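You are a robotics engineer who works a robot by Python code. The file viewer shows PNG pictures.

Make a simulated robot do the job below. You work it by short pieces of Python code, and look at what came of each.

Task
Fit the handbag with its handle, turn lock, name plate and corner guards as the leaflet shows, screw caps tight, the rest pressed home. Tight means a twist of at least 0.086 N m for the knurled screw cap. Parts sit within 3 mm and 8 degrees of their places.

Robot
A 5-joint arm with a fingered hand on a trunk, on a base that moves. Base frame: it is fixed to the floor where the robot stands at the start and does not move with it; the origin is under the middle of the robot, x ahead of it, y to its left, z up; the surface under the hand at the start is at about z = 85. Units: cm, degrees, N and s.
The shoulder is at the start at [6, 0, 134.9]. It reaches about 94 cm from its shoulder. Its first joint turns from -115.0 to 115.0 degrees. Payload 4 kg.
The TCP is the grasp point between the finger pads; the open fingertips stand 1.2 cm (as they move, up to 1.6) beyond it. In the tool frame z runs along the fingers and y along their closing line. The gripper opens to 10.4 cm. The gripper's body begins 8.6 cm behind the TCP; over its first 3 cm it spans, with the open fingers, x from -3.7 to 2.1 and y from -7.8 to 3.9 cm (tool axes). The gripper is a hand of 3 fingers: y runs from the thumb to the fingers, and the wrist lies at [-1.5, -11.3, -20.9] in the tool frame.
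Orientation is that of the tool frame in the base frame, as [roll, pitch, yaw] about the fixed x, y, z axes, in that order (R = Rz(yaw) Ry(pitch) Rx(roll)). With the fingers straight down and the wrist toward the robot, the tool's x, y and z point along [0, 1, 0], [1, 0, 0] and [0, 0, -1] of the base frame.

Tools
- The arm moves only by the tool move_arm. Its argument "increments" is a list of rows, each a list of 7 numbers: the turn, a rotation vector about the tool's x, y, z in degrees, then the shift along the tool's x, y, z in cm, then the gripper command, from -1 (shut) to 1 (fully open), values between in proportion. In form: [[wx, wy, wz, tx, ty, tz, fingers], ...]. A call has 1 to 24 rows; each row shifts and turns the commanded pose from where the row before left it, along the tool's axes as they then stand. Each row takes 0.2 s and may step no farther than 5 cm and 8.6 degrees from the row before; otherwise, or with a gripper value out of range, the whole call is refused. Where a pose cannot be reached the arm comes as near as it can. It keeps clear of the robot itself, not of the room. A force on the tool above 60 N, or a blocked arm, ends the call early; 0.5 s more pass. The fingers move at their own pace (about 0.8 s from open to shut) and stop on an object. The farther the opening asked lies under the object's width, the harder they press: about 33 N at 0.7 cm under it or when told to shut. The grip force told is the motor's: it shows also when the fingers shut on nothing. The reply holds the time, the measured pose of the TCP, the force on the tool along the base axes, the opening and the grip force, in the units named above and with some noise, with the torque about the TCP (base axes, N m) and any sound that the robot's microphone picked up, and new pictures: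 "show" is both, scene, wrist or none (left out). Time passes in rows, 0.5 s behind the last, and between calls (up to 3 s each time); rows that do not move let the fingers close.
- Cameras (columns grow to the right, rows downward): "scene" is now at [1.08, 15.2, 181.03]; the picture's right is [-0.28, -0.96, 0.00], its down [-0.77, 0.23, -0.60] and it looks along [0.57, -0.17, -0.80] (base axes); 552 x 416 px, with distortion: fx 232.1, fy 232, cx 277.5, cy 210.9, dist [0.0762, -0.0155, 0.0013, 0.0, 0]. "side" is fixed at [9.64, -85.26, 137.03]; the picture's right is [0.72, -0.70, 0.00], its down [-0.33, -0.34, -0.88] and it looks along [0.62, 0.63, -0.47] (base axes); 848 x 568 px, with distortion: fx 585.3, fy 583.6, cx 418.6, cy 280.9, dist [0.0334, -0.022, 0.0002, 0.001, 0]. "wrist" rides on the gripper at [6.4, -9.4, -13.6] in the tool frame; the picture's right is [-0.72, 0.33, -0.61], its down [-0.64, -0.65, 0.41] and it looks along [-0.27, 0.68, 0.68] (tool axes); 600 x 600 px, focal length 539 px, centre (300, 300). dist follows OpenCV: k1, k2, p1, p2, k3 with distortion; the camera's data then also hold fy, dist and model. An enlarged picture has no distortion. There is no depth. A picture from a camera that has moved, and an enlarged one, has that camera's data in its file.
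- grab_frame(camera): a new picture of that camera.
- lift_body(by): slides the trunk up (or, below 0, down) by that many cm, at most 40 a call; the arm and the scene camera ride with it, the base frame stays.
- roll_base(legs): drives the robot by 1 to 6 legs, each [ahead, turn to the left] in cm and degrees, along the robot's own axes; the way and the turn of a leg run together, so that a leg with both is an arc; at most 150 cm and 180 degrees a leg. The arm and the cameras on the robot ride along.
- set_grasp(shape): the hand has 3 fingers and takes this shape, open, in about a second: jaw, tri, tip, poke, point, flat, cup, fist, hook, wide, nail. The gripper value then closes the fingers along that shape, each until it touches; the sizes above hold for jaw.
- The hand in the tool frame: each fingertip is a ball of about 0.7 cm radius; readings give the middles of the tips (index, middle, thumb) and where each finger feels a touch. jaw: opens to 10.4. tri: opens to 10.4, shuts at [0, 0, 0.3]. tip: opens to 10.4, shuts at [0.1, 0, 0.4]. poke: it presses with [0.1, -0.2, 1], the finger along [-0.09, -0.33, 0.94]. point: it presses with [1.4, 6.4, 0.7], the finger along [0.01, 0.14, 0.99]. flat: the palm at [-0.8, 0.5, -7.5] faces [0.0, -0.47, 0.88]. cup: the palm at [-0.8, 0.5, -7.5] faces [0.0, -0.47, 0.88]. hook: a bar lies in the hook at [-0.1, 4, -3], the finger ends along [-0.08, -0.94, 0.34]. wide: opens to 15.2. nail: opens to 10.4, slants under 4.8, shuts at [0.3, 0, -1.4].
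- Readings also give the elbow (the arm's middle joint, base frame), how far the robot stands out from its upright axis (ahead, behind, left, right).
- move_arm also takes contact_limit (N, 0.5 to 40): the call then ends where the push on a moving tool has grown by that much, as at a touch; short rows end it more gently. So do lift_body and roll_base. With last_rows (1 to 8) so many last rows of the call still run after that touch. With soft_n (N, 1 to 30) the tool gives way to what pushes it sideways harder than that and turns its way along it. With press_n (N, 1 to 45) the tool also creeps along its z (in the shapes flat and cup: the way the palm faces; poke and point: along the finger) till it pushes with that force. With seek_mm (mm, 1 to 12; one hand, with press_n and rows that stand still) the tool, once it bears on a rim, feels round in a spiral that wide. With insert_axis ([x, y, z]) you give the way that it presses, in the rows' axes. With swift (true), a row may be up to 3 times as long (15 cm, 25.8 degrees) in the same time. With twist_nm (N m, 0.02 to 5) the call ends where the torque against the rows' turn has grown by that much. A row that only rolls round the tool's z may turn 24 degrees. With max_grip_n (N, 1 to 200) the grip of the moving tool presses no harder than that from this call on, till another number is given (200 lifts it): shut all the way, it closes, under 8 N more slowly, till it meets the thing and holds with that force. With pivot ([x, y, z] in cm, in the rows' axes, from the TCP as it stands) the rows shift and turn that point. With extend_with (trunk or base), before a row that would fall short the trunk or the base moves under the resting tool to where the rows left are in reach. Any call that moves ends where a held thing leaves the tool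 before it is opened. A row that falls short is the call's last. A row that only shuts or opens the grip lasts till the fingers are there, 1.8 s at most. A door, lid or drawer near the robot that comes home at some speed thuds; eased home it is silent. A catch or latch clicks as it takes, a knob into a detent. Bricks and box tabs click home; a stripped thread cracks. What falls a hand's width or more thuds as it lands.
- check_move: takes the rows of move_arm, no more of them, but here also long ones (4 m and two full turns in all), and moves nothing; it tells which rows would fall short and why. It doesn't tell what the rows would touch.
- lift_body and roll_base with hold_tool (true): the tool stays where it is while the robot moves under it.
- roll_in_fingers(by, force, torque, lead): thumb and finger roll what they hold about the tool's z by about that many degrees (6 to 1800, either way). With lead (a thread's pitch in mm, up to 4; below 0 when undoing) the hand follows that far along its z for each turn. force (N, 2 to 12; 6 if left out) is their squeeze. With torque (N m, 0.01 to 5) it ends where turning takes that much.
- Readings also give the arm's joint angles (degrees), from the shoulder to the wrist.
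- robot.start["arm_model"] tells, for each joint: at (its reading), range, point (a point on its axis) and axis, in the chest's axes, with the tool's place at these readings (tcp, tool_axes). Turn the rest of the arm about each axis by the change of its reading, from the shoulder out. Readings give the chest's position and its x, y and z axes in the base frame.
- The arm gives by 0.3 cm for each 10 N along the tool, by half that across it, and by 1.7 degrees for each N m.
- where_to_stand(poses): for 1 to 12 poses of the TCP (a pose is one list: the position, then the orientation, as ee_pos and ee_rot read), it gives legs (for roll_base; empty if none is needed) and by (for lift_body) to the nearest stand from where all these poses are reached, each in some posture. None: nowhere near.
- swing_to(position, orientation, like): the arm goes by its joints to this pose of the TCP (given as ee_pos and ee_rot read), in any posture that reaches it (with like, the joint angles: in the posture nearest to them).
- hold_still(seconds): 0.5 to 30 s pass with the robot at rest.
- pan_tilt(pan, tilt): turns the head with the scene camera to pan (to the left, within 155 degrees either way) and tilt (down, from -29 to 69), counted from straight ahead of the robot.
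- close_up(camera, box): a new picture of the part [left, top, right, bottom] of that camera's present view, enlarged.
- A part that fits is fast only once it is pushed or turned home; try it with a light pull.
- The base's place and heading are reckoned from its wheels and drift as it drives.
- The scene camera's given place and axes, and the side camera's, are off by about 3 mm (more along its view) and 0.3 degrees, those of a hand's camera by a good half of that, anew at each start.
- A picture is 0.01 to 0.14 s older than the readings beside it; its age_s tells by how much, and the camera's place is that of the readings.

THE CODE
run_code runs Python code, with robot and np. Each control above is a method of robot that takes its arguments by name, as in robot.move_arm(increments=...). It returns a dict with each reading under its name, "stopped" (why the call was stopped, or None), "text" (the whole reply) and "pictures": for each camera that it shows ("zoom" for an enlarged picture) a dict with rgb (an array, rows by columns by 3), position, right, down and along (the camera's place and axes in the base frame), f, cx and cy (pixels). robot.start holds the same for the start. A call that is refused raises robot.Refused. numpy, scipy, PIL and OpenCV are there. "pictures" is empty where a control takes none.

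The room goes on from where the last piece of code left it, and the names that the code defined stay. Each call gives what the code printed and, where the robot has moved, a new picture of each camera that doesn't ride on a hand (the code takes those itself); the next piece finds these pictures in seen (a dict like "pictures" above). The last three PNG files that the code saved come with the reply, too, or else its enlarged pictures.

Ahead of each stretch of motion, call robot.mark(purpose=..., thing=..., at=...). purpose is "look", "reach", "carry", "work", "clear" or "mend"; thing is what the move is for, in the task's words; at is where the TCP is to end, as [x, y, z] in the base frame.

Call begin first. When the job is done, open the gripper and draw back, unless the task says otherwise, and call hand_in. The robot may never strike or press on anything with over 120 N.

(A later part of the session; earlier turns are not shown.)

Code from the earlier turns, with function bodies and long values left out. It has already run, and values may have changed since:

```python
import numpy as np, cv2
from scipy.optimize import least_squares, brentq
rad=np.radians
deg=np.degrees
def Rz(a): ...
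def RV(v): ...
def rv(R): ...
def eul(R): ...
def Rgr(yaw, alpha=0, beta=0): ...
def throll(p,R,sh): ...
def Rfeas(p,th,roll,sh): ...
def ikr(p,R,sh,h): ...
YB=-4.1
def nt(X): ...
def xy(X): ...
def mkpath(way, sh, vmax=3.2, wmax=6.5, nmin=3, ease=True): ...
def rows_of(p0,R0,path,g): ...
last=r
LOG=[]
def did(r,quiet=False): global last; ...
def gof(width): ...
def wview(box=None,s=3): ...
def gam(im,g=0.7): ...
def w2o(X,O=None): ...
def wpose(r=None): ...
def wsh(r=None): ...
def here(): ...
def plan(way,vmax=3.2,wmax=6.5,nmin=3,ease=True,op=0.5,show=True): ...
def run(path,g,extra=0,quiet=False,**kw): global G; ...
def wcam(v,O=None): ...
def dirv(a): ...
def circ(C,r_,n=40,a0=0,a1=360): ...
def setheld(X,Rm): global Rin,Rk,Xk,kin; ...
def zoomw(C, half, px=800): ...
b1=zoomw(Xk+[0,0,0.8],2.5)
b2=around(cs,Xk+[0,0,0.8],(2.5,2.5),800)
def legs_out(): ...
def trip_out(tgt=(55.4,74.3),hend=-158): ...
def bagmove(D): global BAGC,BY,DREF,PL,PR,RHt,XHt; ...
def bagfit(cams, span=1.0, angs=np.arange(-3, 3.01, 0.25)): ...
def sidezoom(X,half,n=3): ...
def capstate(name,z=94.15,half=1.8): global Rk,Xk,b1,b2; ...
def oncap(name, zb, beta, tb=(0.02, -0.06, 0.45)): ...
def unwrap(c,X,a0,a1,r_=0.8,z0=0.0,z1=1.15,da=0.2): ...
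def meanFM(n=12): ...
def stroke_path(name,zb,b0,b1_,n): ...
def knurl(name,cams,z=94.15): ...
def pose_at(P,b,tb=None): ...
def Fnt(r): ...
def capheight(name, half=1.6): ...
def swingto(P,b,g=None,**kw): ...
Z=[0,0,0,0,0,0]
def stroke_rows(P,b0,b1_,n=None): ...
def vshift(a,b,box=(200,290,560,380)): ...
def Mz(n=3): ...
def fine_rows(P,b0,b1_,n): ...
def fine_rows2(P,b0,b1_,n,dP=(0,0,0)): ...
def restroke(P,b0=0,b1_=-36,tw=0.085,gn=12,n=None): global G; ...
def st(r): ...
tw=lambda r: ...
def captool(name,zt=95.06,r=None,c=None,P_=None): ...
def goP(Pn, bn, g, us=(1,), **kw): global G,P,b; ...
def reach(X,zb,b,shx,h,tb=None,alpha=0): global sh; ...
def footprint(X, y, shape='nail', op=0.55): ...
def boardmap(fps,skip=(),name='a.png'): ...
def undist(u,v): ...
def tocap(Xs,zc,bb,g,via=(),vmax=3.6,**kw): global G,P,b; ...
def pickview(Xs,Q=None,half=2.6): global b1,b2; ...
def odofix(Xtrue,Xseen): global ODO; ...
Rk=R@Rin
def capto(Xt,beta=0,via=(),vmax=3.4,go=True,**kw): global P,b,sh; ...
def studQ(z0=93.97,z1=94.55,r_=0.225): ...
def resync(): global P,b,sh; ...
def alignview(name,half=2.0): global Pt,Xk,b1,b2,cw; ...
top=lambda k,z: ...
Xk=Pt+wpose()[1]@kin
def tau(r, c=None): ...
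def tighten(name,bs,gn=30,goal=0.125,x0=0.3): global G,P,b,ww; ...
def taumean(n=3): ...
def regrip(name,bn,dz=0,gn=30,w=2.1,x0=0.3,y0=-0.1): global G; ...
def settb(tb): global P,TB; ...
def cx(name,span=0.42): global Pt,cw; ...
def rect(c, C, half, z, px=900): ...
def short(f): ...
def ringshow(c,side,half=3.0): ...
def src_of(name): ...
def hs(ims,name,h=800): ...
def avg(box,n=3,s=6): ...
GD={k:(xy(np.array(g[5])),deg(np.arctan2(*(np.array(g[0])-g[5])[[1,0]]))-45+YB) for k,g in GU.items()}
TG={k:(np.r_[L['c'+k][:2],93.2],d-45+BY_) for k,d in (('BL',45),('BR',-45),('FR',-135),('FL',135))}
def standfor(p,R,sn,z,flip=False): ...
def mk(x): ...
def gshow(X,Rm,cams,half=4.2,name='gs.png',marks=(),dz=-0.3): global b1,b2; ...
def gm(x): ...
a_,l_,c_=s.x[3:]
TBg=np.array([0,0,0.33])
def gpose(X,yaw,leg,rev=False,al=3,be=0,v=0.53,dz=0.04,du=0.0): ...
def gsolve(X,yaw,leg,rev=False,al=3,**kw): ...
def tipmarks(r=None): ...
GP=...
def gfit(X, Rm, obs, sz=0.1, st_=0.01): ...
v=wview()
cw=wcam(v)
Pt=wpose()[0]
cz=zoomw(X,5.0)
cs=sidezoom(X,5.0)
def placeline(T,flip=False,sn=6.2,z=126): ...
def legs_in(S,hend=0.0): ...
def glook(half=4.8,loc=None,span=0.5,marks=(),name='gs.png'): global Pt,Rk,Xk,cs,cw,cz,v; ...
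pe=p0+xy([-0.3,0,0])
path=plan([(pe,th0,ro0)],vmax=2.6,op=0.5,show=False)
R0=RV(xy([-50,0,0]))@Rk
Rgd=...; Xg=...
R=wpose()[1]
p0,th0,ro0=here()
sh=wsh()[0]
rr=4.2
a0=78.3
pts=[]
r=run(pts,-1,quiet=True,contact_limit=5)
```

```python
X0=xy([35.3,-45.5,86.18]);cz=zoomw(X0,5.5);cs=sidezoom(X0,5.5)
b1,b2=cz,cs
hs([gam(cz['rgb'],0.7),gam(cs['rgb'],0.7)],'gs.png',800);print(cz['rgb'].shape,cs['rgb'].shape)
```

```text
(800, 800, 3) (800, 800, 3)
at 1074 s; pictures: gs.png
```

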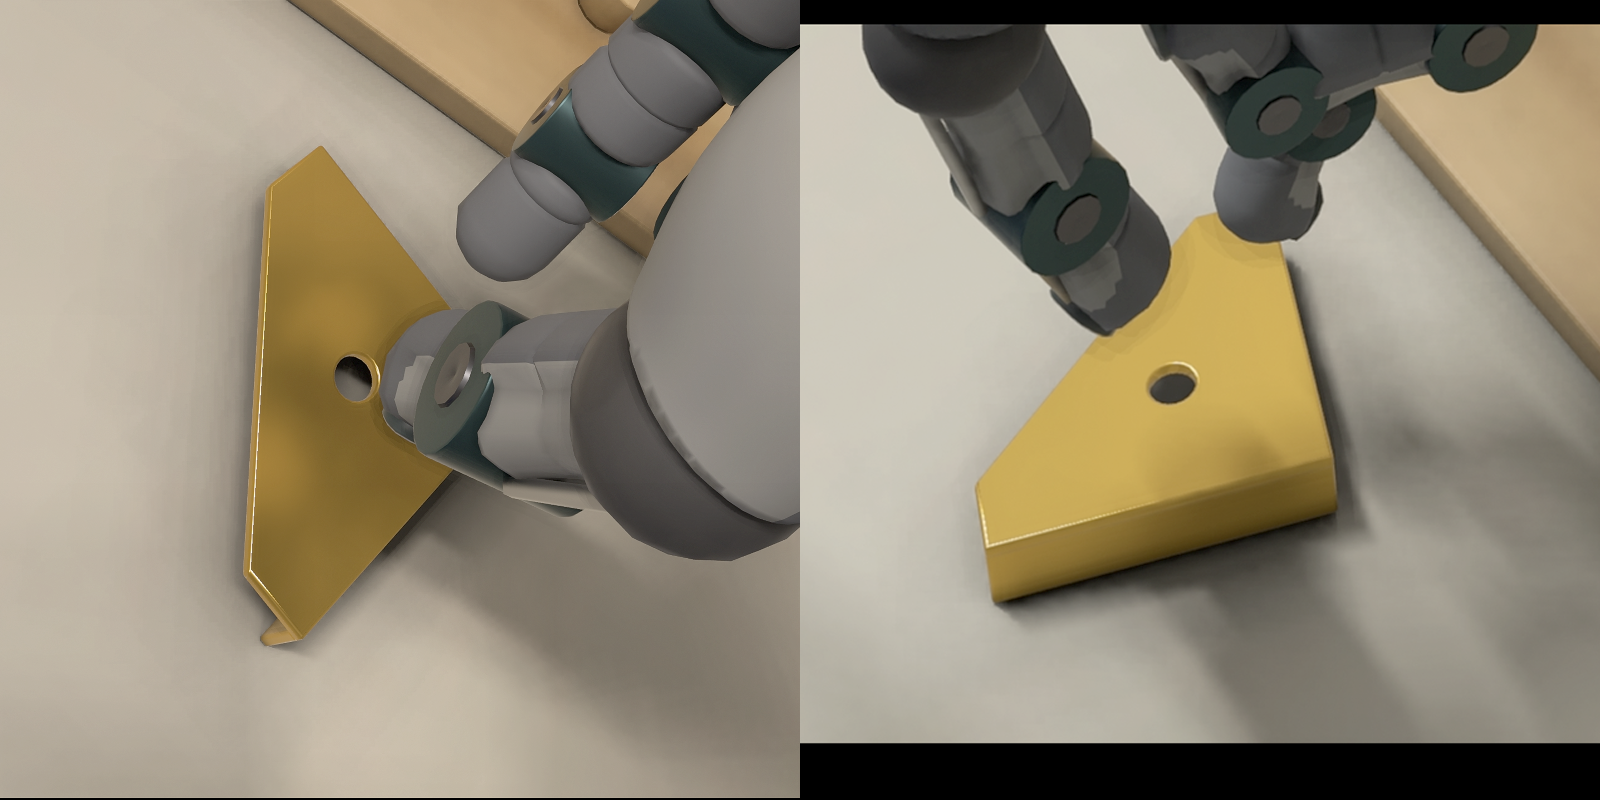

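```python
Xw,Rw=gfit(X0,Rz(YB-110),[(b1,{'e1':(322,146),'k1':(268,187),'k2':(248,572),'e2':(304,638),'h':(357,378)})],sz=0.1)
Xs2,Rs2=gfit(X0,Rz(YB-110),[(b2,{'c':(1334-800,455),'cb':(1337-800,511),'k2':(976-800,488),'e2':(987-800,547),'e2b':(994-800,602),'h':(1173-800,383)})],sz=0.02)
print(eul(Rw)[2]-YB+45,eul(Rs2)[2]-YB+45)
T=np.array([[l['gripper_width'],l['grasp_force'],*l['fingertips'][0],*l['fingertips'][1],*l['fingertips'][2]] for l in LOG if l.get('shape')=='jaw'])
T=T[np.argsort(T[:,0])];print(len(T));print(T[::max(1,len(T)//25)].round(2))
print(set(l.get('shape') for l in LOG))
```

```text
gfit [-0.02 -0.01  0.02 -0.01  0.01  0.01 -0.01  0.01  0.   -0.01] moved [ 0.02  0.66 -0.12] rot [-0.   0.  -1.6] -> [ 35.32 -44.84  86.06]
gfit [-0.03 -0.01  0.    0.03  0.   -0.08  0.    0.    0.02  0.06 -0.01 -0.01] moved [-0.14  0.49  0.  ] rot [ 0.    0.   -1.58] -> [ 35.16 -45.01  86.18]
-66.60121943436428 -66.57864685675455
28
[[ 0.    8.4   0.57  0.23  0.4  -1.14  0.09  0.26 -0.12 -0.54  0.22]
 [ 0.    9.3   0.57  0.23  0.4  -1.14  0.09  0.26 -0.12 -0.54  0.22]
 [ 2.65  7.4   0.58  1.74  0.29 -1.07  1.88  0.28 -0.05 -1.72  0.12]
 [ 2.95  0.    0.58  2.15  0.38 -1.02  2.23  0.35  0.   -2.39  0.34]
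 [ 3.67  0.1   0.63  2.7   0.35 -1.08  2.56  0.35  0.07 -2.88  0.36]
 [ 3.96  0.1   0.63  2.7   0.35 -1.08  2.75  0.39 -0.08 -2.72  0.4 ]
 [ 4.67  0.1   0.55  3.05  0.42 -1.03  3.07  0.43 -0.01 -3.21  0.34]
 [ 4.68  0.1   0.55  3.05  0.42 -1.03  3.07  0.43 -0.01 -3.21  0.34]
 [ 4.68  0.    0.55  3.05  0.42 -1.03  3.07  0.43 -0.01 -3.21  0.34]
 [ 4.69  0.    0.55  3.05  0.42 -1.03  3.07  0.43 -0.01 -3.21  0.34]
 [ 5.28  0.    0.59  3.4   0.36 -1.09  3.47  0.37  0.02 -3.46  0.31]
 [ 7.03  9.    0.63  4.14  0.35 -1.1   4.35  0.42 -0.05 -4.56  0.28]
 [ 7.07  9.    0.63  4.14  0.35 -1.1   4.35  0.42 -0.05 -4.56  0.28]
 [ 7.23  9.1   0.53  4.35  0.4  -1.11  4.2   0.38 -0.01 -4.33  0.31]
 [ 7.27  8.8   0.63  4.1   0.47 -1.1   4.35  0.42  0.06 -4.45  0.26]
 [ 7.42  8.9   0.63  4.1   0.47 -1.1   4.35  0.42 -0.05 -4.56  0.28]
 [ 7.58  9.1   0.63  4.1   0.47 -1.1   4.35  0.42 -0.03 -4.45  0.32]
 [ 7.58  9.3   0.63  4.1   0.47 -1.1   4.35  0.42 -0.03 -4.45  0.32]
 [ 8.49  0.    0.62  4.96  0.42 -1.16  5.    0.38  0.04 -5.18  0.3 ]
 [ 8.49  0.    0.62  4.96  0.42 -1.16  5.    0.38  0.04 -5.18  0.3 ]
 [ 8.72  0.    0.53  4.94  0.53 -1.13  5.01  0.37 -0.04 -5.06  0.23]
 [ 8.81  0.1   0.55  5.05  0.41 -1.13  5.01  0.37 -0.04 -5.06  0.23]
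 [ 8.81  0.    0.55  5.05  0.41 -1.13  5.01  0.37 -0.04 -5.06  0.23]
 [ 8.81  0.    0.55  5.05  0.41 -1.13  5.01  0.37 -0.04 -5.06  0.23]
 [ 8.81  0.    0.55  5.05  0.41 -1.13  5.01  0.37 -0.04 -5.06  0.23]
 [ 9.68  0.    0.63  5.65  0.38 -1.05  5.15  0.39  0.18 -5.88  0.25]
 [10.02  0.1   0.63  5.65  0.38 -1.09  5.89  0.4   0.02 -5.91  0.16]
 [10.36  0.    0.59  5.82  0.31 -1.16  5.91  0.38 -0.02 -5.89  0.2 ]]
{'jaw', 'nail', 'tip'}
at 1074 s; pictures: none, as the robot has not moved
```

```python
sh,h=wsh();p0,R0_=wpose()
def chk2(p,R):
    r=robot.check_move(increments=[[*map(float,rv(R0_.T@R)),*map(float,R0_.T@(p-p0)),0.0]]);return r['text'].replace('\n',' ')[:260]
for rad_ in (74,76,77,78,79,80,82):
    p=sh+dirv(YB+5)*rad_;p[2]=94;R=Rfeas(p,33.5,10,sh);print(rad_,ikr(p,R,sh,h)['D'].round(1),ikr(p,R,sh,h)['q'].round(0),chk2(p,R))
def chk3(p,th,ro):
    path=mkpath([here(),(p+[0,0,10],th,ro),(p,th,ro)],sh,30,60,3,False);rows=rows_of(p0,R0_,path[::3]+[path[-1]],0.0)
    return robot.check_move(increments=rows)['text'].replace('\n',' ')[:260]
for rad_ in (55,57,58,59,60,62):
    p=sh+dirv(YB-5)*rad_;p[2]=94;R=Rfeas(p,-33.5,-168,sh);print(rad_,ikr(p,R,sh,h)['D'].round(1),ikr(p,R,sh,h)['q'].round(0),chk3(p,-33.5,-168))
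```

```text
74 64.5 [86. 70. 57. 20. 10.] every row is in reach fingertips at the last pose, as now bent (base frame): [[80.8, -33.7, 93.5], [80.1, -35.3, 98.6], [78.7, -34.0, 93.8]]
76 66.5 [86. 75. 48. 24. 10.] every row is in reach fingertips at the last pose, as now bent (base frame): [[82.7, -33.2, 93.5], [82.0, -34.8, 98.6], [80.7, -33.5, 93.8]]
77 67.5 [86. 77. 42. 27. 10.] every row is in reach fingertips at the last pose, as now bent (base frame): [[83.7, -33.0, 93.5], [83.0, -34.5, 98.6], [81.6, -33.3, 93.8]]
78 68.5 [86. 81. 35. 31. 10.] every row is in reach fingertips at the last pose, as now bent (base frame): [[84.7, -32.7, 93.5], [83.9, -34.3, 98.6], [82.6, -33.0, 93.8]]
79 69.5 [86. 87. 23. 37. 10.] every row is in reach fingertips at the last pose, as now bent (base frame): [[85.6, -32.5, 93.5], [84.9, -34.0, 98.6], [83.6, -32.8, 93.8]]
80 70.5 [86. 92. 12. 42. 10.] would fall short: row 1 (row 1: the arm is stretched; short by 0.7 cm and 0.0 degrees; the last pose is in reach with the trunk moved by -5.0 cm; with extend_with the robot looks for a place from which the rows are in reach) fingertips at the last pose, as now
82 72.4 [86. 92. 12. 42. 10.] would fall short: row 1 (row 1: the arm is stretched; short by 2.7 cm and 0.0 degrees; no clear posture reaches the last pose from here; with extend_with the robot looks for a place from which the rows are in reach) fingertips at the last pose, as now bent (ba
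55 66.2 [  92.   74.   49.   90. -168.] every row is in reach fingertips at the last pose, as now bent (base frame): [[62.5, -48.2, 93.5], [63.4, -46.7, 98.6], [64.5, -48.2, 93.8]]
57 68.2 [  92.   80.   37.   97. -168.] every row is in reach fingertips at the last pose, as now bent (base frame): [[64.4, -48.1, 93.5], [65.4, -46.5, 98.6], [66.5, -48.1, 93.8]]
58 69.1 [  92.   84.   28.  101. -168.] every row is in reach fingertips at the last pose, as now bent (base frame): [[65.4, -48.0, 93.5], [66.3, -46.5, 98.6], [67.5, -48.0, 93.8]]
59 70.1 [  92.   92.   12.  109. -168.] every row is in reach fingertips at the last pose, as now bent (base frame): [[66.4, -47.9, 93.5], [67.4, -46.4, 98.6], [68.5, -47.9, 93.8]]
60 71.1 [  92.   92.   12.  109. -168.] would fall short: row 16, 17, 18 (row 16: joint 4 at its end (1 is at the shoulder); short by 1.4 cm and 1.0 degrees; no clear posture reaches the last pose from here; with extend_with the robot looks for a place from which the rows are in reach) fingertips at
62 73.1 [  93.   92.   12.  109. -168.] would fall short: row 13, 14, 15, 16, 17, 18 (row 13: the arm is stretched; short by 0.8 cm and 6.0 degrees; no clear posture reaches the last pose from here; with extend_with the robot looks for a place from which the rows are in reach) fingertips at the last
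at 1074 s; pictures: scene, side
```

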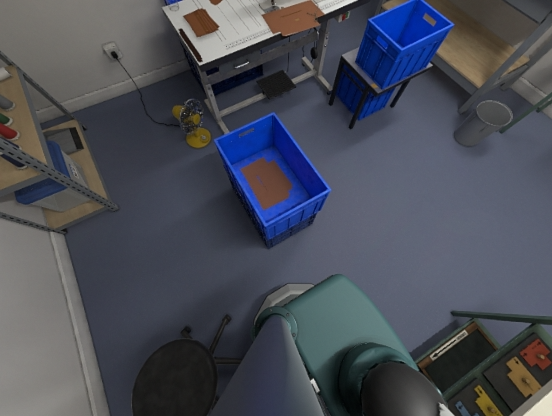

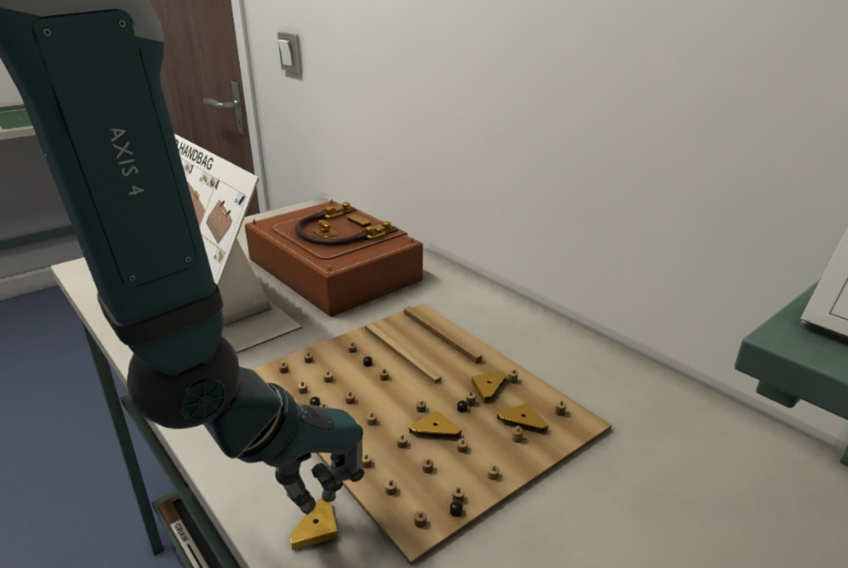

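```python
TIPS=np.array([[0.60,2.85,0.40],[-1.05,2.85,0.38],[0.03,-2.9,0.30]])
def jpose(X,yaw,leg,be,vt=0.55,vf=0.5,low=-0.14,ht=0.16,du=0.0):
    # thumb on the cut end at vt, nearer finger on the skirt at vf; lowest finger centre 'low', thumb centre 'ht' from the top face
    sg=1 if leg==2 else -1;v0=vf+(1.05 if leg==2 else 0.6)
    sk=deg(np.arctan2(v0-vt,l_+1.1));u=a_-l_/2+du;vm=a_-(v0+vt)/2
    m=np.array([u,vm,0]) if leg==1 else np.array([vm,u,0]);yc=yaw+(0 if leg==1 else 90)+sg*sk
    f=lambda al:(lambda z:z[2]-z[:2].min()-(ht-low))((TIPS@Rgr(yc,al,be).T)[:,2]);al=brentq(f,-12,12);R=Rgr(yc,al,be)
    p=X+Rz(yaw)@m-R@TBg;p[2]=X[2]+ht-(R@TIPS[2])[2];return p,R,al
def jsolve(X,yaw,leg,**kw):
    S=wsh()[0];be=brentq(lambda be:throll(*jpose(X,yaw,leg,be,**kw)[:2],S)[2],-30,30);p,R,al=jpose(X,yaw,leg,be,**kw);th,ro,_=throll(p,R,S)
    print('beta',round(be,1),'alpha',round(al,1),'th',round(th,1),'roll',round(ro,1),'D',ikr(p,R,*wsh())['D'].round(1),'tips in guard',((p+TIPS@R.T-X)@Rz(yaw)).round(2).tolist());return p,th,ro,R,be
X=np.r_[Xw[:2],86.18];y=eul(Rw)[2];GD['g1']=(X,y)
pg,th,ro,Rg,be=jsolve(X,y,2)
Rin=Rg.T@Rz(y);kin=Rg.T@(X-pg);S,pd,Rd=placeline(TG['BR'])
robot.mark(purpose='mend',thing='corner guard (first): grip it anew with three fingers',at=w2o(pg).tolist())
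r=did(robot.set_grasp(shape='jaw'),True);G=1.0
path=plan([(pg+[0,0,1.7],th,ro)],vmax=1.2,nmin=4,op=0.6)
r=run(path,gof(5.8),quiet=True);st(r)
def tipmarks(r=None):
    R=wpose(r)[1];t=(r or last)['fingertips'];return [circ(Pt+R@np.array(t[i]),0.7) for i in ((0,1,2) if (r or last)['shape']=='jaw' else (0,2))]
def blook(X,y,half=4.8,loc=None,span=0.6):
    global v,cw,Pt,cz,cs
    v=wview()
    if loc: cw,Pt=loc(v,span)
    else: cw=wcam(v);Pt=wpose()[0]
    cz=zoomw(X,half+0.3);cs=sidezoom(X,half+0.3);gshow(X,Rz(y),[cz,cs],half,marks=tipmarks())
blook(X,y)
```

```text
beta -6.8 alpha 0.9 th 36.6 roll 11.5 D 36.7 tips in guard [[-0.28, 2.24, 0.04], [1.33, 2.51, -0.14], [1.27, -3.33, 0.16]]
stand [  6.2 -36.7 126. ] az 19.4 D 66.3 q [-19.  74.  49.  20.  12.]
rows 4 clear {'fore': 38.6, 'upper': 51.8, 'hand': 33.6, 'cam': 30.6, 'tip': 34.6, 'fing': 34.5} qmin [ 91.  48. 128. -37.   6.  36.] qmax [ 92.   50.4 130.5 -31.1  11.5  37.1]
  nt [ 34.6  -45.46  88.38] err [ 0.01 -0.01  0.1 ] rot err [ 0.   -0.05 -0.03]
1075.8 rot [-6.8, 87.7] pos [51.0, -44.98, 88.4] F [-0.1  0.3  0.8] M [-0.02, -0.02, -0.02] gf 0.4 tips [0.5, 3.75, 0.34] [0.01, -3.78, 0.29] touch None None
at 1076 s; pictures: scene, side, gs.png
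```

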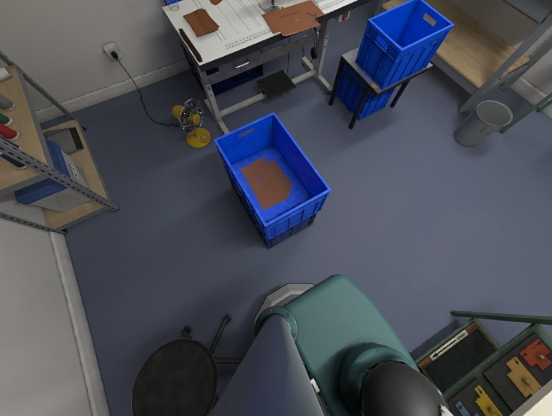

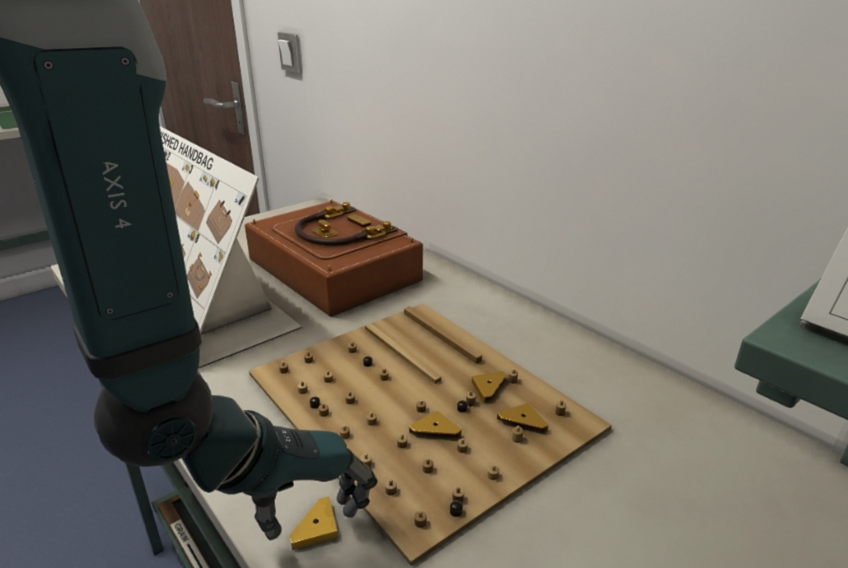

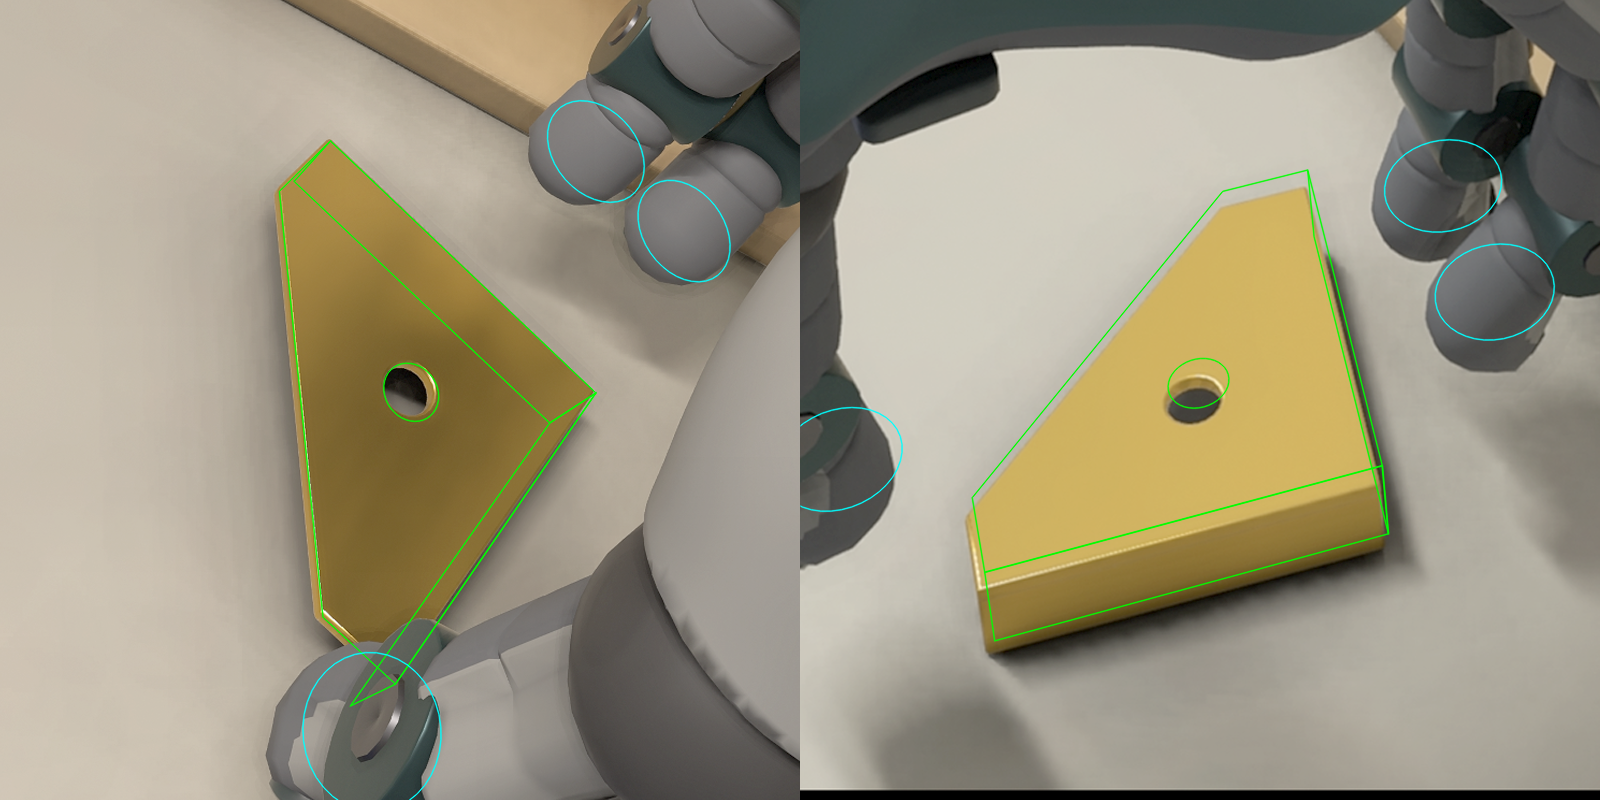

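```python
Xs_,Rs_=gfit(X,Rz(y),[(b1,{'c':(594,392),'e1':(330,139),'k1':(277,190),'k2':(320,614),'h':(410,391)})],sz=0.1)
odofix(X,Xs_)
pg,th,ro,Rg,be=jsolve(X,y,2)
dzv=X[2]-Xs_[2];print('dz',dzv)
path=plan([(pg+[0,0,0.03-0.5*dzv],th,ro)],vmax=0.8,op=0.6,show=False)
r=run(path,gof(5.5),quiet=True,contact_limit=2.0);st(r);print(r['fingertips'])
if not r['stopped']:
    r=did(robot.move_arm(increments=[Z+[-1]],max_grip_n=8),True);G=-1;st(r);print(r['gripper_width'],r['fingertips'])
blook(X,y)
```

```text
gfit [-0.    0.   -0.01  0.    0.01 -0.01  0.    0.01 -0.01 -0.01] moved [ 0.01  0.02 -0.01] rot [-0.   0.  -0.2] -> [ 35.33 -44.82  86.17]
odo shift [-0.01 -0.02  0.  ]
beta -6.9 alpha 0.9 th 36.7 roll 11.6 D 36.7 tips in guard [[-0.28, 2.24, 0.04], [1.33, 2.51, -0.14], [1.27, -3.33, 0.16]]
dz 0.013209020272597627
  nt [ 34.54 -45.49  86.63] err [-0.04 -0.05  0.01] rot err [-0.09  0.04  0.05]
1077.1 rot [-6.8, 87.6] pos [50.94, -45.02, 86.65] F [-0.3 -0.1 -0.2] M [0.02, -0.02, -0.01] gf 0.1 tips [0.59, 3.4, 0.47] [-0.04, -3.37, 0.26] touch None None 
[[0.59, 3.4, 0.47], [-1.07, 3.43, 0.46], [-0.04, -3.37, 0.26]]
1078.2 rot [-6.9, 87.6] pos [50.93, -45.02, 86.66] F [ 0.1 -0.1  0.1] M [0.01, 0.03, 0.02] gf 8.0 tips [0.58, 2.83, 0.34] [-0.02, -2.87, 0.27] touch [[0.71, 2.39, 0.55], [-0.99, 2.08, 0.37], [-0.06, -2.38, 0.62]] None 
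4.28 [[0.58, 2.83, 0.34], [-1.12, 2.72, 0.43], [-0.02, -2.87, 0.27]]
at 1078 s; pictures: scene, side, gs.png
```

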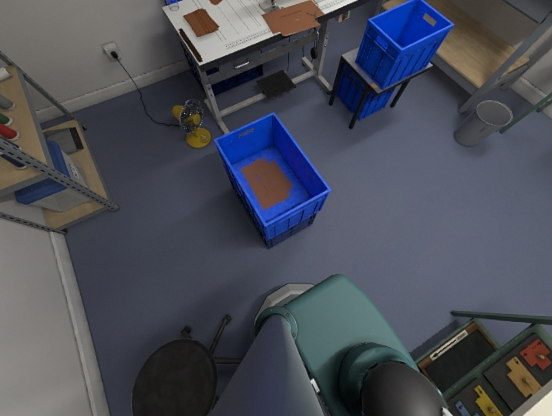

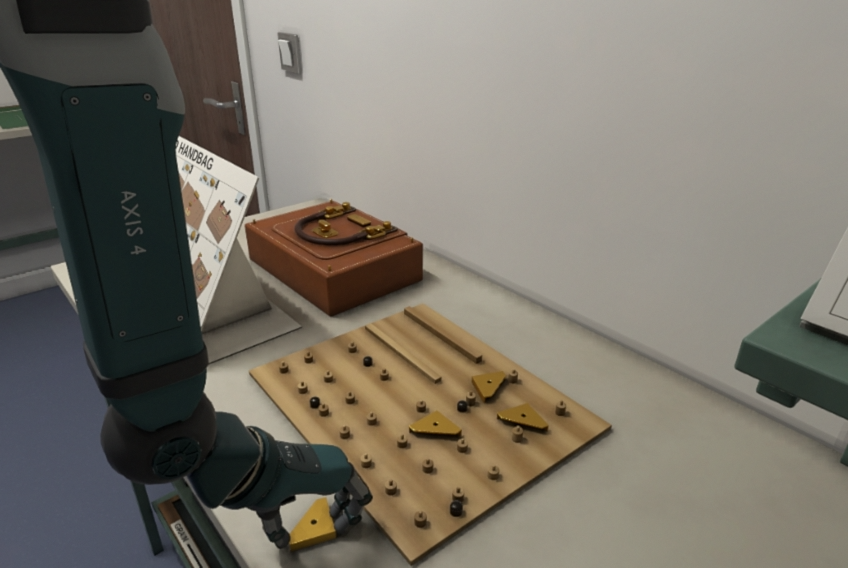

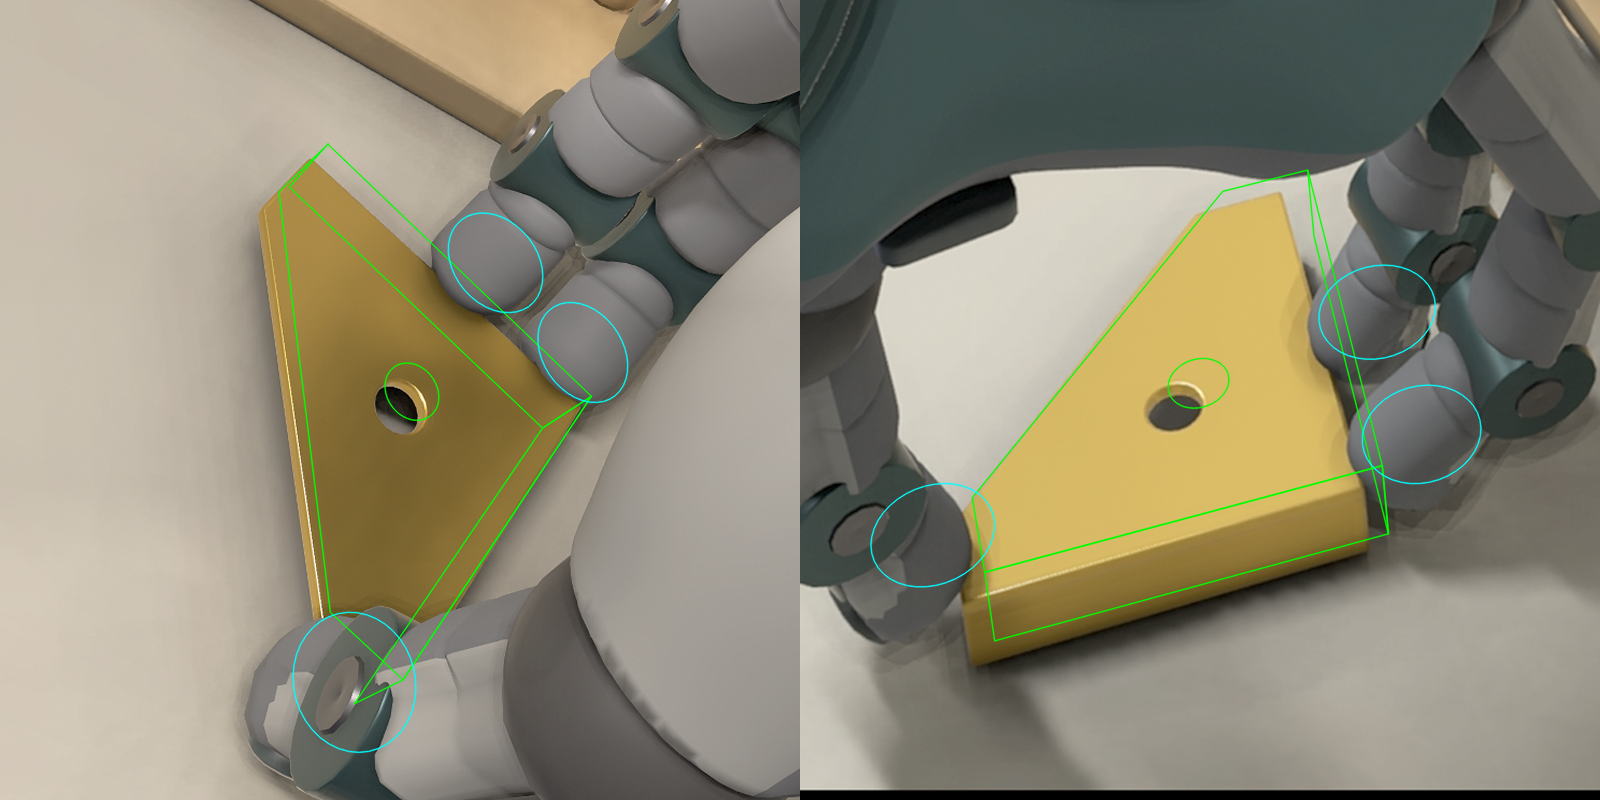

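```python
Xh,Rh=gfit(X,Rz(y),[(b1,{'c':(579,414),'e1':(311,159),'k1':(259,211),'k2':(320,628),'h':(402,407)})],sz=0.05)
setheld(Xh,Rh);S,pd,Rd=placeline(TG['BR'])
robot.mark(purpose='carry',thing='corner guard (first) to the right rear corner',at=w2o(pd).tolist())
p0,th0,ro0=here()
r=run(plan([(p0+[0,0,1.5],th0,ro0)],vmax=0.8,show=False),-1,quiet=True);st(r);print(r['gripper_width'])
glook(name='gs1.png')
r=did(robot.hold_still(seconds=1.5),True);st(r);print(r['gripper_width'])
glook()
```

```text
gfit [ 0.01 -0.06 -0.   -0.    0.04 -0.03 -0.01  0.09 -0.03  0.02] moved [-0.26  0.08 -0.05] rot [-0.    0.    1.01] -> [ 35.06 -44.76  86.13]
stand [  6.2 -35.4 126. ] az 18.4 D 66.0 q [-18.  74.  50.  19.  12.]
  nt [ 34.56 -45.48  87.98] err [-0.01  0.01 -0.19] rot err [ 0.01 -0.04  0.03]
1079.3 rot [-6.9, 87.7] pos [50.91, -44.99, 87.95] F [-0.1  0.2  0.2] M [0.01, -0.04, 0.0] gf 7.7 tips [0.63, 2.05, 0.4] [0.0, -2.51, 0.29] touch [[0.22, 2.19, 1.07], [-1.1, 2.0, 0.44], [-0.53, -2.59, 1.05]] None 
3.21
guard at [ 35.05 -44.74  87.44] [   0.     0.  -110.6]
1080.8 rot [-6.9, 87.6] pos [50.9, -44.99, 87.93] F [ 0.  -0.2 -0.2] M [0.01, -0.01, -0.01] gf 8.6 tips [0.6, 2.12, 0.21] [0.0, -2.51, 0.29] touch [[0.31, 2.22, 1.16], [-1.14, 1.98, 0.53], [-0.53, -2.6, 1.09]] None 
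3.29
guard at [ 35.04 -44.74  87.43] [  -0.    -0.  -110.6]
at 1081 s; pictures: scene, side, gs1.png, gs.png
```

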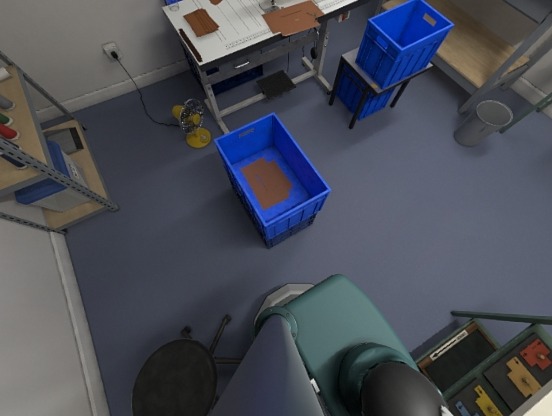

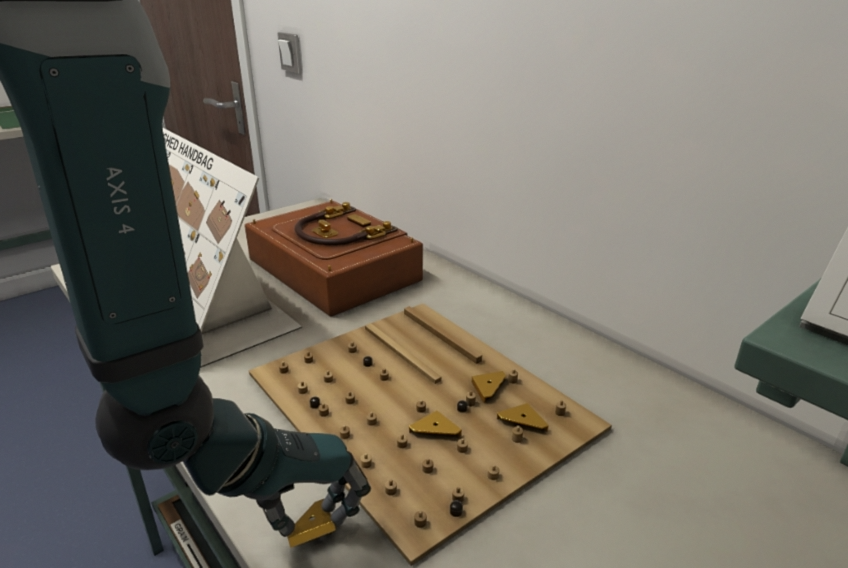

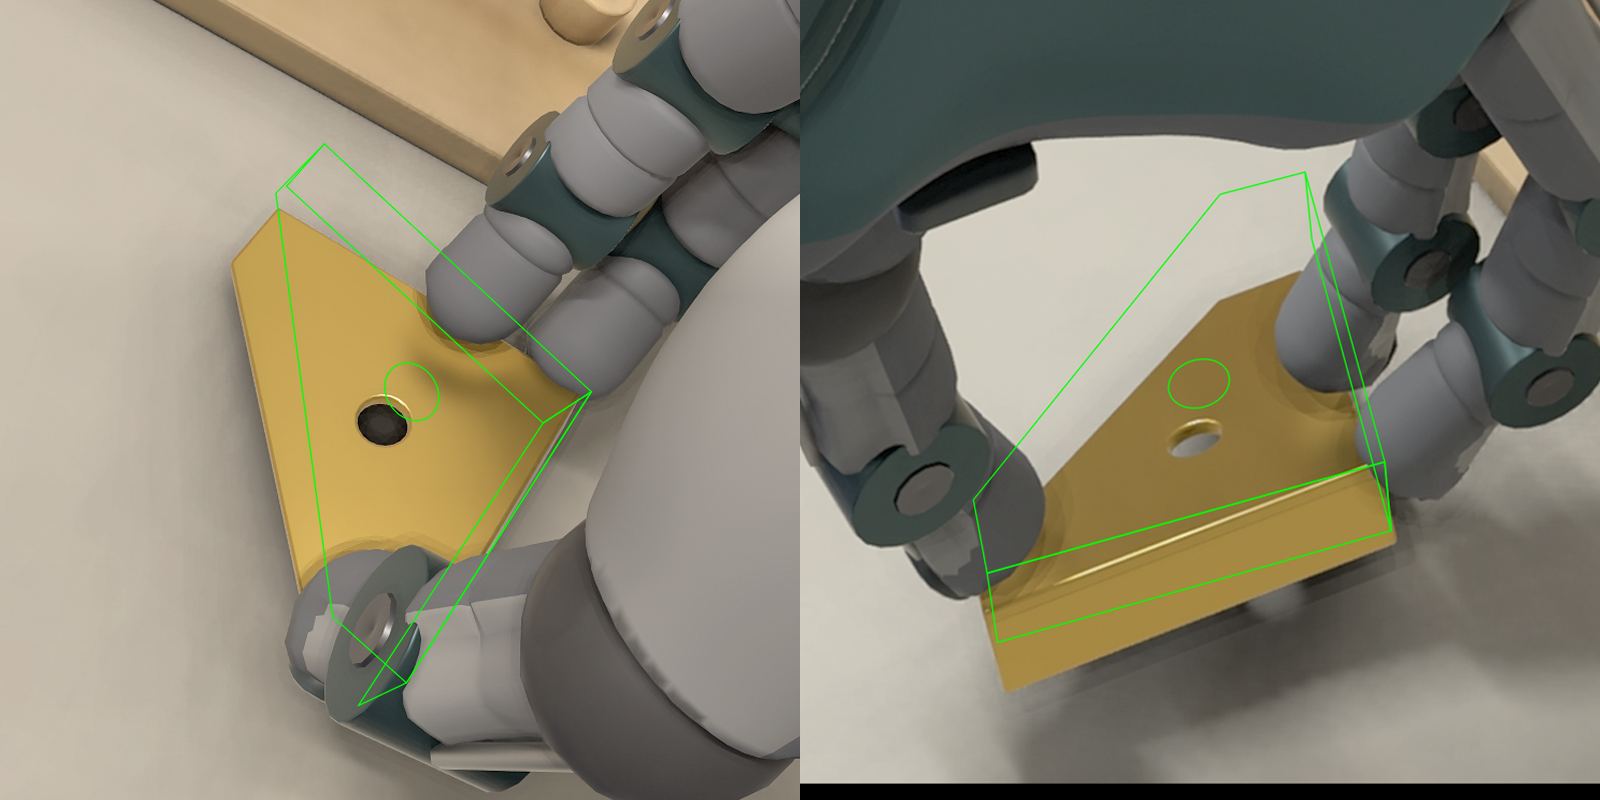

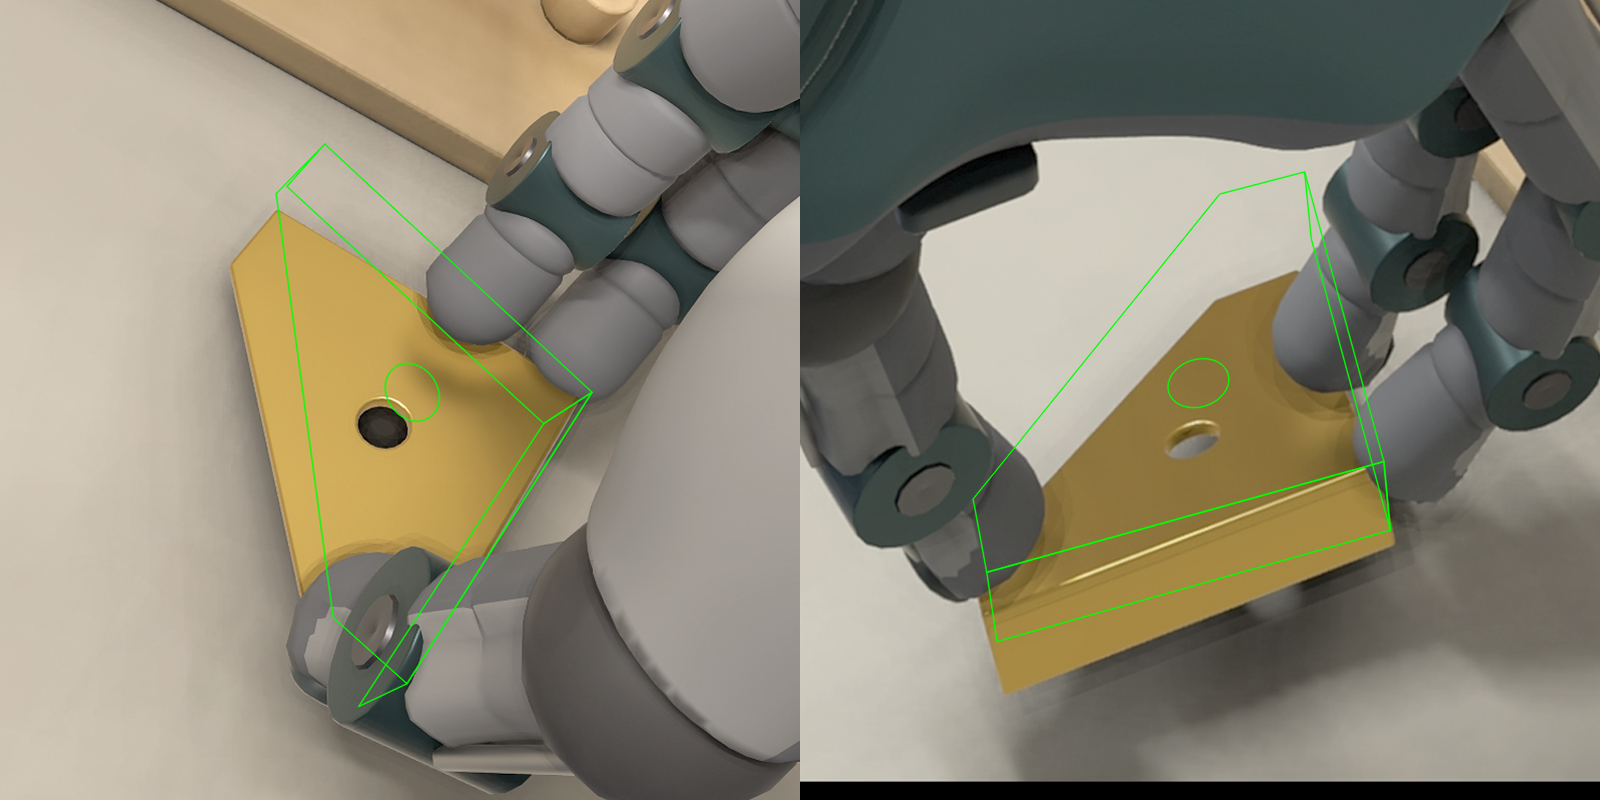

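```python
robot.mark(purpose='mend',thing='corner guard (first): grip it lower',at=w2o(pg).tolist())
p0,th0,ro0=here();sh=wsh()[0]
pts=[(q,Rfeas(q,th0,ro0,sh)) for q in [p0+[0,0,-d] for d in (0.3,0.6,0.85,0.9)]]
r=run(pts,[-1,-1,-1,gof(5.6)],quiet=True,extra=1);st(r);print(r['gripper_width'],r['fingertips'])
X=Xh*[1,1,0]+[0,0,86.18];y=eul(Rh)[2]
blook(X,y)
```

```text
nt [ 34.49 -45.46  87.08] err [-0.06  0.02  0.01] rot err [ 0. -0.  0.]
1082.6 rot [-6.9, 87.6] pos [50.8, -44.98, 87.06] F [-0.2 -0.5 -0.2] M [0.0, -0.02, 0.03] gf 0.0 tips [0.67, 3.54, 0.36] [0.08, -3.58, 0.32] touch None None 
5.61 [[0.67, 3.54, 0.36], [-1.14, 3.53, 0.43], [0.08, -3.58, 0.32]]
at 1083 s; pictures: scene, side, gs.png
```

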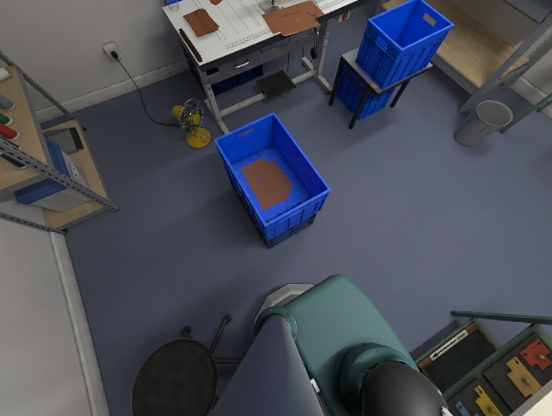

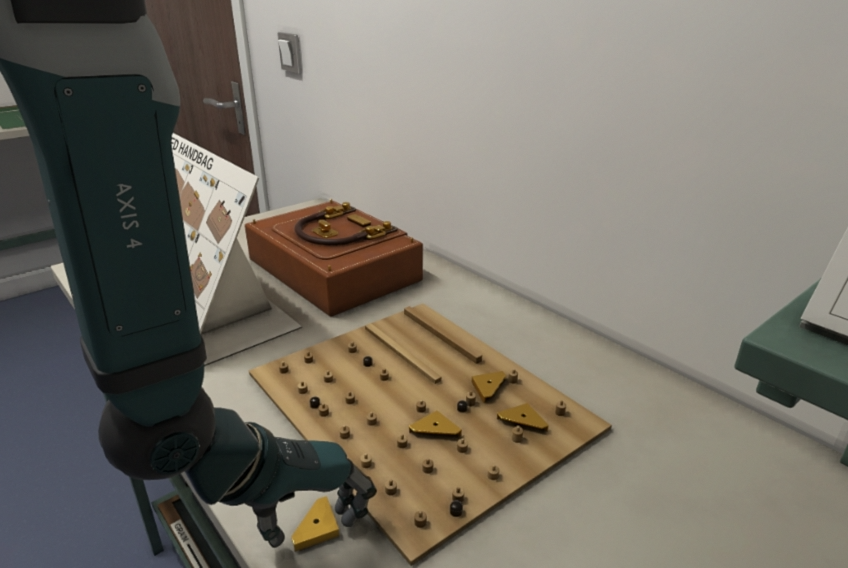

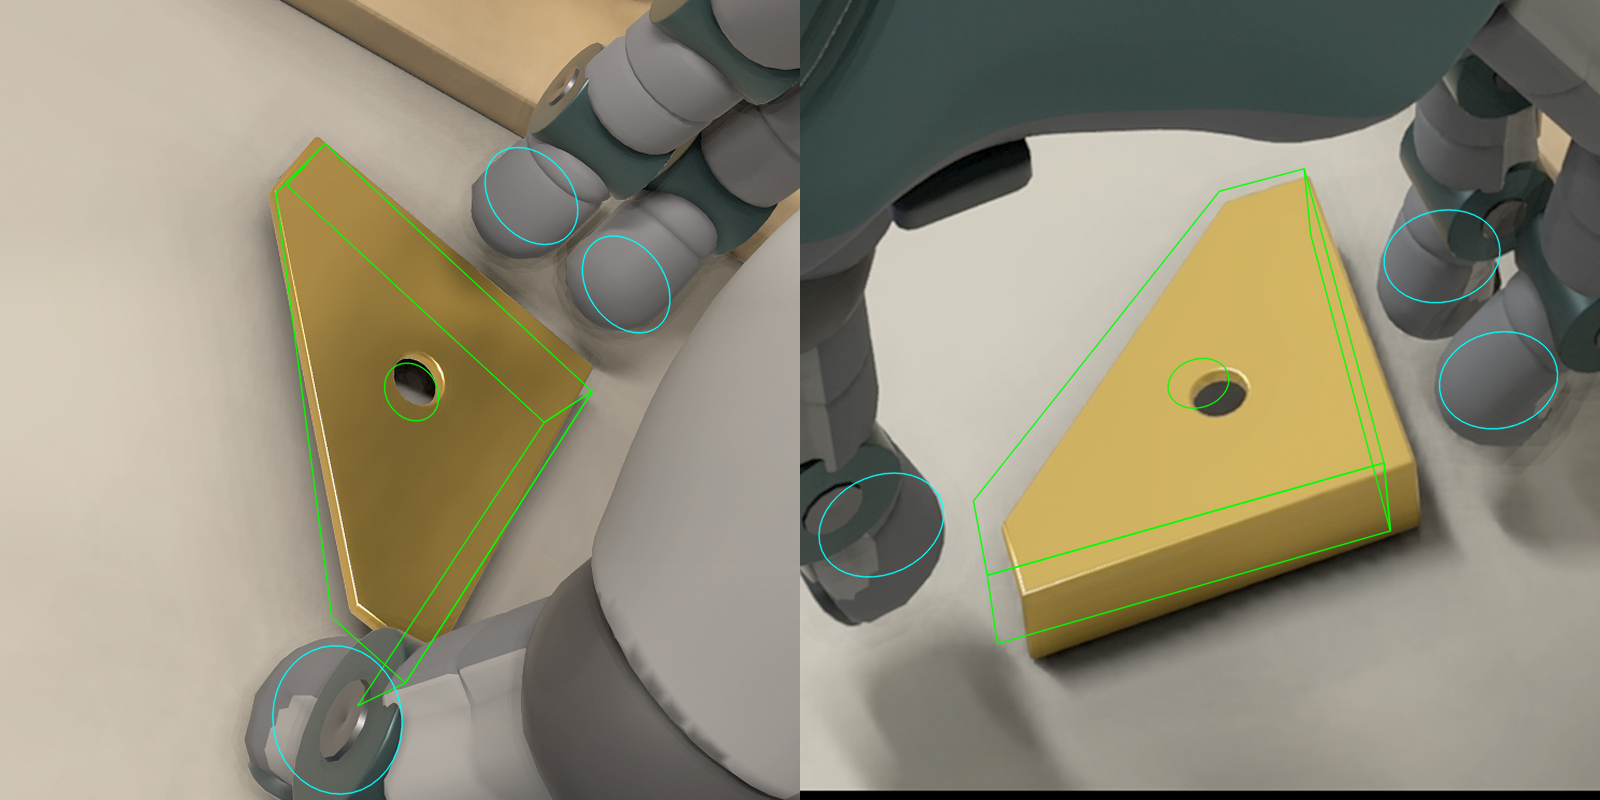

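```python
Xs_,Rs_=gfit(X,Rz(y),[(b1,{'c':(592,370),'e1':(317,137),'k1':(271,187),'k2':(354,607),'h':(418,379)})],sz=0.05)
X=np.r_[Xs_[:2],86.18];y=eul(Rs_)[2];dzv=X[2]-Xs_[2]
pg,th,ro,Rg,be=jsolve(X,y,2,low=-0.32,ht=-0.19,vt=0.5,du=-0.05)
path=plan([(pg+[0,0,0.35],th,ro),(pg-[0,0,0.1],th,ro)],vmax=0.25,op=0.6,show=False)
r=run(path,gof(5.5),quiet=True,contact_limit=1.5);st(r);print(r['fingertips'])
blook(X,y)
```

```text
gfit [ 0.01 -0.02 -0.   -0.02  0.01  0.02 -0.01  0.01 -0.    0.  ] moved [ 0.19 -0.05 -0.02] rot [0.   0.   3.47] -> [ 35.25 -44.8   86.16]
beta -3.6 alpha -0.2 th 37.3 roll 5.9 D 36.7 tips in guard [[-0.28, 2.18, -0.24], [1.34, 2.47, -0.32], [1.32, -3.38, -0.19]]
STOPPED stopped in row 5: the force on the tool changed by as much as was asked; the commanded pose now lies on the row's line, as far along as the tool got
  nt [ 34.55 -45.61  86.29] err [ 0.04 -0.15  0.1 ] rot err [ 0.22  0.1  -0.33]
1084.3 rot [-3.8, 92.4] pos [50.91, -45.19, 86.24] F [-0.1  0.9  0.2] M [-0.02, -0.03, 0.06] gf 0.0 tips [0.66, 3.37, 0.43] [-0.04, -3.6, 0.3] touch [None, [-1.5, 3.34, 1.16], None] stopped in row 5: the force on the tool changed by as much as was asked; the commanded pose now lies on the row's line, as far along as the tool got 
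[[0.66, 3.37, 0.43], [-1.11, 3.36, 0.38], [-0.04, -3.6, 0.3]]
at 1084 s; pictures: scene, side, gs.png
```

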